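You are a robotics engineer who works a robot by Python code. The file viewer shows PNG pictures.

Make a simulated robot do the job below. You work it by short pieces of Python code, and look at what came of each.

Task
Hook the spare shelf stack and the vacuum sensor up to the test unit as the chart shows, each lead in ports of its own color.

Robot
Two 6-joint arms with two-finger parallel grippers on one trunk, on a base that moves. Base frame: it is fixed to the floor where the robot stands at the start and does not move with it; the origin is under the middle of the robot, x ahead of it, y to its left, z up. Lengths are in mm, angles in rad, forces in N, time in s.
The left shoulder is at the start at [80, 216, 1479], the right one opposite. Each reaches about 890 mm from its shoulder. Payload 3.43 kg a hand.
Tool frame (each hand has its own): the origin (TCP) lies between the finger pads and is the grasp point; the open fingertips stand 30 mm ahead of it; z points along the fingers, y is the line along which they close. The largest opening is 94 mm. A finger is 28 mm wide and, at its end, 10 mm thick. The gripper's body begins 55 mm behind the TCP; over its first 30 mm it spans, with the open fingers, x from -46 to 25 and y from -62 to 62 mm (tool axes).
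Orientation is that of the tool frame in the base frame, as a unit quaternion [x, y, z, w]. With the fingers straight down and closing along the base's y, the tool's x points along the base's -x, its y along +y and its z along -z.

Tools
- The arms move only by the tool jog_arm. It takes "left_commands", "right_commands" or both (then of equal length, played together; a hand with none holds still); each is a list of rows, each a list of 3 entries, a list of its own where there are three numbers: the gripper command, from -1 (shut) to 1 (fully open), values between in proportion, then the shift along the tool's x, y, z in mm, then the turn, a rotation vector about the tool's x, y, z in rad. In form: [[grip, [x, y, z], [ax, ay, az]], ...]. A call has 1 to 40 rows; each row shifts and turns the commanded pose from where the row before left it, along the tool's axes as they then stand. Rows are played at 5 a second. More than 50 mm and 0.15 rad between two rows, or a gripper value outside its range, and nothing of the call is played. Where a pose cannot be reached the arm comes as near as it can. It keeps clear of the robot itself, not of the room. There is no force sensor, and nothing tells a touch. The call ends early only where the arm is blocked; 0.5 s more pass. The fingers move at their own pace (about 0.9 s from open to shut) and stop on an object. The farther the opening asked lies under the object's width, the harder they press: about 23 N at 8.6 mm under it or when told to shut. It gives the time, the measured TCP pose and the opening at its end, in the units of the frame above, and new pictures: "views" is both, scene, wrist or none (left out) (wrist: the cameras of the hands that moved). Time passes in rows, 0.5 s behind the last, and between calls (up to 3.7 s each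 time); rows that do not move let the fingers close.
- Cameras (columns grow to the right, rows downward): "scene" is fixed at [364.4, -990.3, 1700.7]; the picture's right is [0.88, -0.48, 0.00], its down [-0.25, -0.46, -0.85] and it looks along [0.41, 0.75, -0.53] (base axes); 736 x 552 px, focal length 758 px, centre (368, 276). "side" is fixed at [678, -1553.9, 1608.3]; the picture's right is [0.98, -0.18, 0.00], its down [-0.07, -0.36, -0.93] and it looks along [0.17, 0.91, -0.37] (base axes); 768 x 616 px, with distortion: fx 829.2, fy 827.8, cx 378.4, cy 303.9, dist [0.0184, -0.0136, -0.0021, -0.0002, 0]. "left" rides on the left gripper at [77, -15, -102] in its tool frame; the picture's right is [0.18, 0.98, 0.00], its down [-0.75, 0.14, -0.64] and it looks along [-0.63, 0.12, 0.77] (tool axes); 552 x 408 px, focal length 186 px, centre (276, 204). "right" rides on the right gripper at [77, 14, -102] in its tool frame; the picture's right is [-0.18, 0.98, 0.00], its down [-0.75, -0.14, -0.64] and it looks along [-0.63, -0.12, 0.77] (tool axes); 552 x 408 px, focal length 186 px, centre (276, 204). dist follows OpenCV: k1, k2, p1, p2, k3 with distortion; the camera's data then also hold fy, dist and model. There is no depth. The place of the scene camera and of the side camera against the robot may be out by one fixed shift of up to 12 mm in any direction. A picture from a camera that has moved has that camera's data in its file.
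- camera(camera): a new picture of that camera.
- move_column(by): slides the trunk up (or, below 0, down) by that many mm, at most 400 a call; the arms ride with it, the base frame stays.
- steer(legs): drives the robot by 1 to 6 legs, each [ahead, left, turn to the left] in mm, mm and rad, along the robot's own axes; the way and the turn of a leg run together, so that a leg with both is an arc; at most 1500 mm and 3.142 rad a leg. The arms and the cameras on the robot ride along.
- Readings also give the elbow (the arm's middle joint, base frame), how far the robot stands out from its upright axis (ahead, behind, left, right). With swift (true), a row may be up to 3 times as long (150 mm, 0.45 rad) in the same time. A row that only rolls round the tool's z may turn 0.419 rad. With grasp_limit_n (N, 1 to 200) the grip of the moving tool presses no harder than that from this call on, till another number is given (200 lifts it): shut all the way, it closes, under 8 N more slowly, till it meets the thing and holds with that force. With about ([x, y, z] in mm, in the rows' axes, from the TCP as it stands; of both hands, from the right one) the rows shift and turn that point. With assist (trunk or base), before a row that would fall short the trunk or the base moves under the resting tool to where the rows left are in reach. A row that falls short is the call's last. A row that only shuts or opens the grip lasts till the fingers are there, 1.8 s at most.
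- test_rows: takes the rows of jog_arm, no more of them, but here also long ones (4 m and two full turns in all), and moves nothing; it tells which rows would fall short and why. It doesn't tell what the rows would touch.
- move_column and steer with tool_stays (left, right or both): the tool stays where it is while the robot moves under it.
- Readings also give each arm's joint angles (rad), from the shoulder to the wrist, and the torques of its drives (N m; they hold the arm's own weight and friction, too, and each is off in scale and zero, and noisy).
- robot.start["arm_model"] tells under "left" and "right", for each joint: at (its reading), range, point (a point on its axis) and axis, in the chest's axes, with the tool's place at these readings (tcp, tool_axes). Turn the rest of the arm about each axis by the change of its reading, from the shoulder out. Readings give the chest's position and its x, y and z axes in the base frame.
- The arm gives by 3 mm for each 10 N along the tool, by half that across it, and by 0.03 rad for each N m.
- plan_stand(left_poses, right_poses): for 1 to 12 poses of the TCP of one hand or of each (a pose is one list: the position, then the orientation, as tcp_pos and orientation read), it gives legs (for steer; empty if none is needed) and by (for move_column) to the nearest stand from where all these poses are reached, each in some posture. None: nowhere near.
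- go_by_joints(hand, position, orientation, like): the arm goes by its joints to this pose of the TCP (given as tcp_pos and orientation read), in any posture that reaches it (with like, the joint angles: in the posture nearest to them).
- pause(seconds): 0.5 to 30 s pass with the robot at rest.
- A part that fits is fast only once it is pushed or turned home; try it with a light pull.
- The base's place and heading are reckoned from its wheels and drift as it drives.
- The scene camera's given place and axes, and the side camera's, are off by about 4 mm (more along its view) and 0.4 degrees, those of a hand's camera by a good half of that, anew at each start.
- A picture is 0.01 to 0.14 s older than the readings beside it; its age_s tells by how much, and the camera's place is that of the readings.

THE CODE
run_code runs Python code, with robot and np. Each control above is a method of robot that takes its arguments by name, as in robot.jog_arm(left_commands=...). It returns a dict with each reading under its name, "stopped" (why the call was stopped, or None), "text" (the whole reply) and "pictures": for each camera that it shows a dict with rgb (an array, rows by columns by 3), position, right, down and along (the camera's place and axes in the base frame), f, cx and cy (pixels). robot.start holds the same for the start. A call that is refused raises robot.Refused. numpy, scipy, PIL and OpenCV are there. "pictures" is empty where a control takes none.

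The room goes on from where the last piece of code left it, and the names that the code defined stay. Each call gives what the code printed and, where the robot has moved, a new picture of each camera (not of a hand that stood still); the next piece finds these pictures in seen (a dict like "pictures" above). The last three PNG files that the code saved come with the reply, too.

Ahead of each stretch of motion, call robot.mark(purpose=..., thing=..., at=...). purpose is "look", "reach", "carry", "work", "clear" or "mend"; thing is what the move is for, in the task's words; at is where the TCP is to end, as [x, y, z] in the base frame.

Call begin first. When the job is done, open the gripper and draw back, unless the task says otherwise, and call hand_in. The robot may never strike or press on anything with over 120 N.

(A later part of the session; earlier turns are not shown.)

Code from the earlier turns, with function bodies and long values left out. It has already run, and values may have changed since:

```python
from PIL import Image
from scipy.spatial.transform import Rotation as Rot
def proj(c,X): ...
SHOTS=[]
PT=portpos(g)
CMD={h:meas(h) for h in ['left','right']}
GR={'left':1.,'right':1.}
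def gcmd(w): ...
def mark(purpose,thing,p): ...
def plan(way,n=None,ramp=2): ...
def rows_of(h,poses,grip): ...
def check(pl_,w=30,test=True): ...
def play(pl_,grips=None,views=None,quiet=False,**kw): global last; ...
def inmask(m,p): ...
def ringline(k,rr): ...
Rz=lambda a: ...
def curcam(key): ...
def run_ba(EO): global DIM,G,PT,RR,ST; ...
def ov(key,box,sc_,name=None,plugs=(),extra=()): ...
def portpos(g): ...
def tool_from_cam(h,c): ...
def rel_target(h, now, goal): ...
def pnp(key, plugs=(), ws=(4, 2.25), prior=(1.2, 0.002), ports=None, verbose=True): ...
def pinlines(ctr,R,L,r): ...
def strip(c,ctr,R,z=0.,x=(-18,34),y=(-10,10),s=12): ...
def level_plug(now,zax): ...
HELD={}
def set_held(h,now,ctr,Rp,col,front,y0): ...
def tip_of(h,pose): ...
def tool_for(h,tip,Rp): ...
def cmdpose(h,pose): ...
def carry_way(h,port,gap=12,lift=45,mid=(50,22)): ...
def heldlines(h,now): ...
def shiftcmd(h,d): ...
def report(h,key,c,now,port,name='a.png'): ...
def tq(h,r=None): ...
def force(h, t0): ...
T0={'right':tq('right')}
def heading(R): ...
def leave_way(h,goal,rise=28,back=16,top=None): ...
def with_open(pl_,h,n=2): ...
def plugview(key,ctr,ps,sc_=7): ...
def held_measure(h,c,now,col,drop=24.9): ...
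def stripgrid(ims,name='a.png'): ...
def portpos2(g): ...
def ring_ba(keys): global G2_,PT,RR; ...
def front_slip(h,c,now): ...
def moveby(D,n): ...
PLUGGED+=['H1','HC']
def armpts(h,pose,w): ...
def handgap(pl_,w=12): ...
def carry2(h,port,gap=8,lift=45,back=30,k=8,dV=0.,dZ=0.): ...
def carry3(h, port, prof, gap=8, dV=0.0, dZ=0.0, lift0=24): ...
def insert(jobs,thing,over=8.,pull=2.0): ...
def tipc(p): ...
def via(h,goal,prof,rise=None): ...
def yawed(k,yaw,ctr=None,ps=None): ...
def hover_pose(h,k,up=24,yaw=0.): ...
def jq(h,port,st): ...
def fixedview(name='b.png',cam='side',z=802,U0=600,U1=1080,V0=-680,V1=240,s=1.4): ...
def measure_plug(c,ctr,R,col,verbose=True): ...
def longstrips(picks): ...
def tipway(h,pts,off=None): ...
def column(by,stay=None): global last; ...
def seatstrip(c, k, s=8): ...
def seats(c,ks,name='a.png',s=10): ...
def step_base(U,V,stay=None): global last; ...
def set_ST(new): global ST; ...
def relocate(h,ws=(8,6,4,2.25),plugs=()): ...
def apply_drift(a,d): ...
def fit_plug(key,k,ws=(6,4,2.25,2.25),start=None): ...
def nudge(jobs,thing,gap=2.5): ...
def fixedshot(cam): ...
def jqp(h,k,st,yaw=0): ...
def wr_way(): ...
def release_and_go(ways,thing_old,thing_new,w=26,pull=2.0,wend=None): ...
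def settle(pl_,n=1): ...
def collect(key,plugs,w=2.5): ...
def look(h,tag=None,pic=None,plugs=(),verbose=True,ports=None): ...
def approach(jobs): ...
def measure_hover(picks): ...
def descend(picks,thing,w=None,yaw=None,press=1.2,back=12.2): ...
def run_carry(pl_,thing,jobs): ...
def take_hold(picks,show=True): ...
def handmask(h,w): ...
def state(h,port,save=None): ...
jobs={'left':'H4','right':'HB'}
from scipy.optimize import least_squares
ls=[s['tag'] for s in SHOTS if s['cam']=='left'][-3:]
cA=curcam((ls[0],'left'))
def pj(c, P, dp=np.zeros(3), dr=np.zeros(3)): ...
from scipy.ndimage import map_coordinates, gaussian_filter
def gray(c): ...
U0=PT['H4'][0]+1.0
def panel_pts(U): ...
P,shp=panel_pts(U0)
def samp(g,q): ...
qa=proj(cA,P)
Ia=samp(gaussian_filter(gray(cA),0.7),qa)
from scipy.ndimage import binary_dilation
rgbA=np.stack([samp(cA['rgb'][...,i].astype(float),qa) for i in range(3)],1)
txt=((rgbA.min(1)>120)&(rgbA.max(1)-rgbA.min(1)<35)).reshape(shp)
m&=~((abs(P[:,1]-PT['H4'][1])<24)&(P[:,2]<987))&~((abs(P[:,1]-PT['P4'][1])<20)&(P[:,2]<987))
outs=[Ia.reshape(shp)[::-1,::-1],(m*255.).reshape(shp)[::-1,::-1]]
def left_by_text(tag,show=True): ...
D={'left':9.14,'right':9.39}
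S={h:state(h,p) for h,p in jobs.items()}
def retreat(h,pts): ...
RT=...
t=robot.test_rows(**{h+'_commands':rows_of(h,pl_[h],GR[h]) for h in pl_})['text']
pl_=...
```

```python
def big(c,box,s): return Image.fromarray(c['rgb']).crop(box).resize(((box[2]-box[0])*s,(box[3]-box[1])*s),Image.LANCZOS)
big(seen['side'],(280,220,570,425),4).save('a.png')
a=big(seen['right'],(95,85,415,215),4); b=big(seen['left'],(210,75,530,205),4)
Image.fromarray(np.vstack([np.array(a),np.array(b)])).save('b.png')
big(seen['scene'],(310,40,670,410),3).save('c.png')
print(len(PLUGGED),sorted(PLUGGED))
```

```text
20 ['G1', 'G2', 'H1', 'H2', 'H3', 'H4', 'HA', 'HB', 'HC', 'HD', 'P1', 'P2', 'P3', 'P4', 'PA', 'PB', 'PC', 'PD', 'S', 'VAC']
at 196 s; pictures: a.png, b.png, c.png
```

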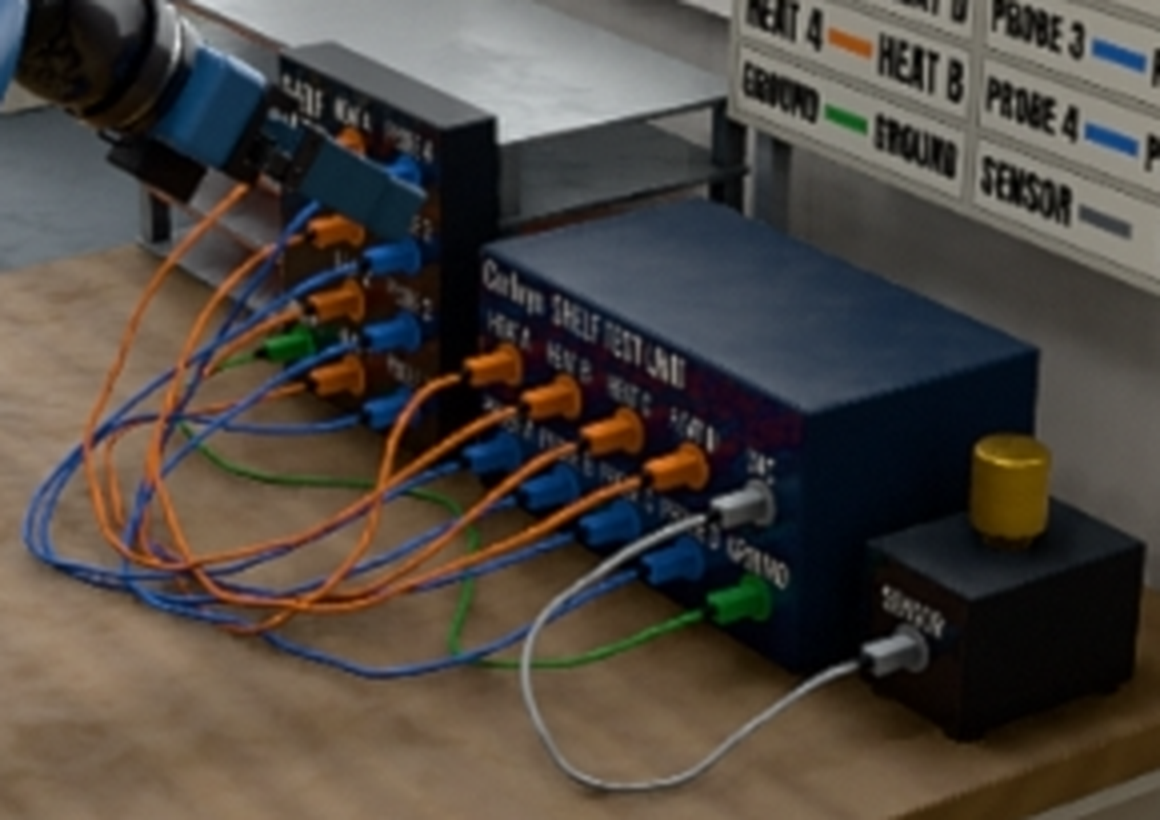

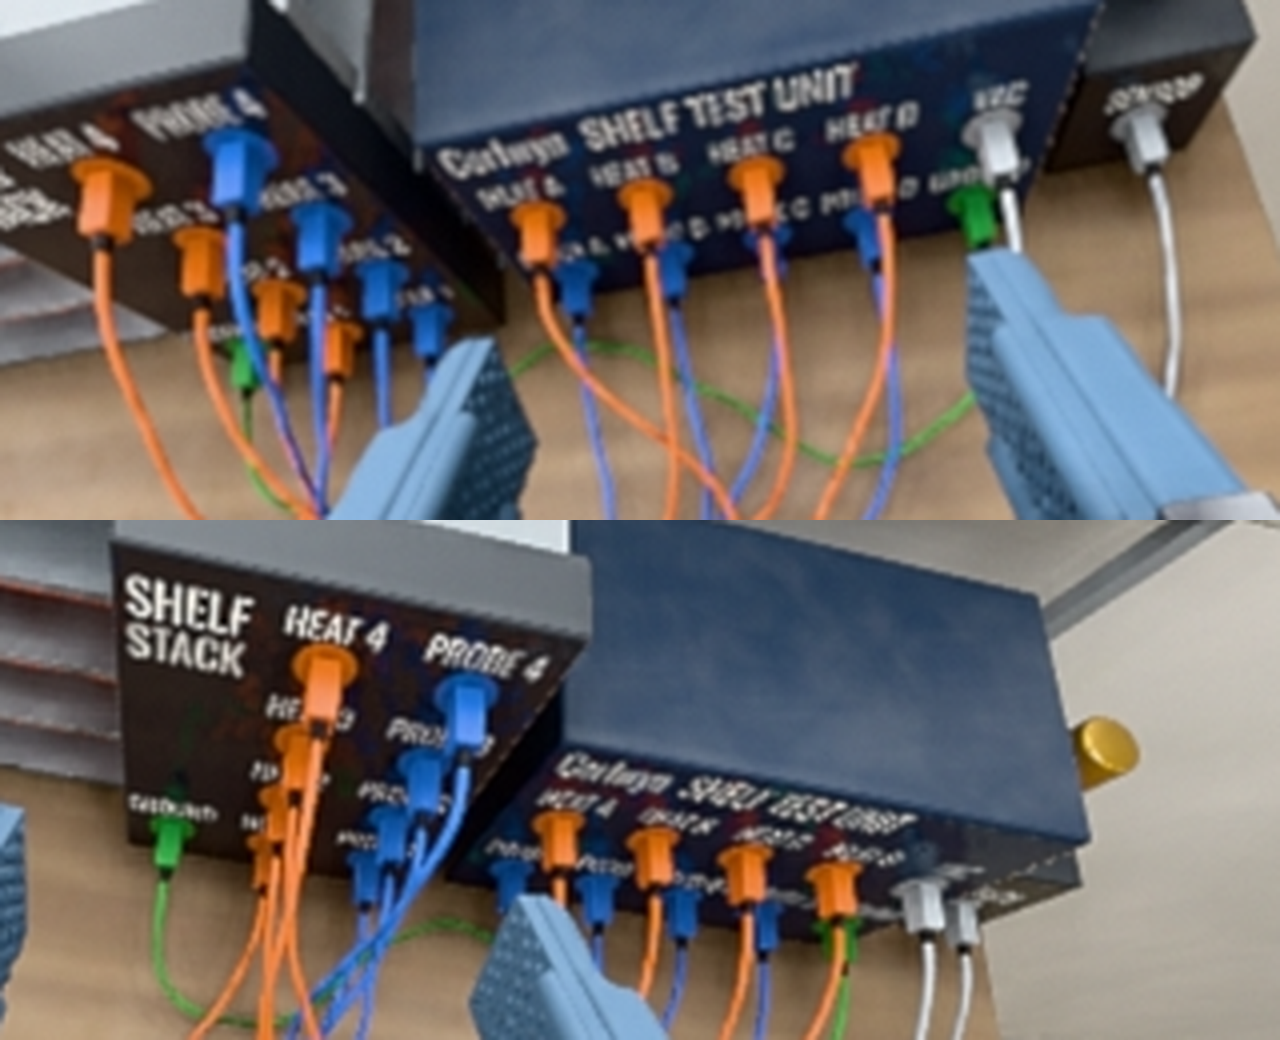

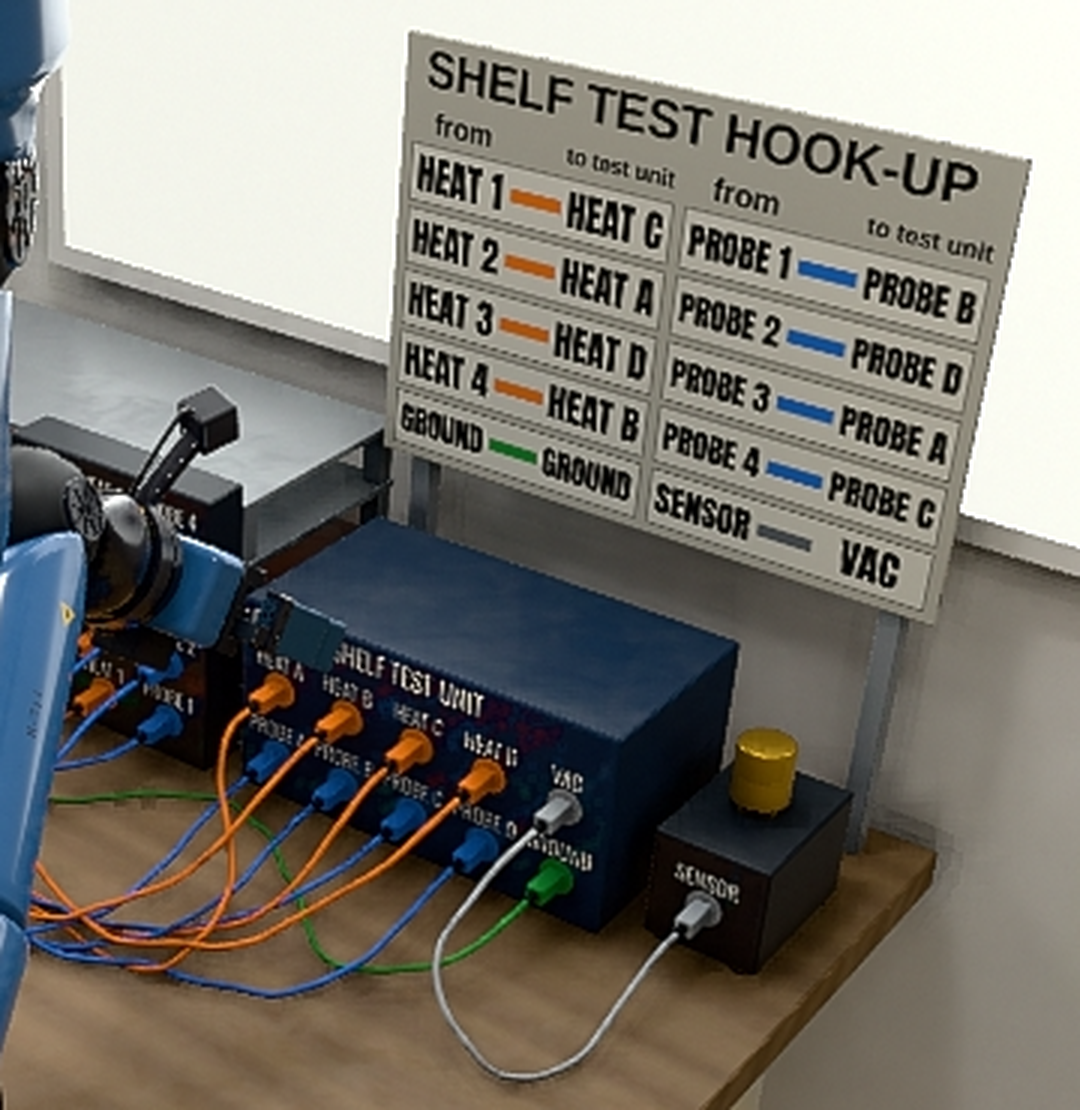

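Request:
hand_in()

```text
Handed in.
```

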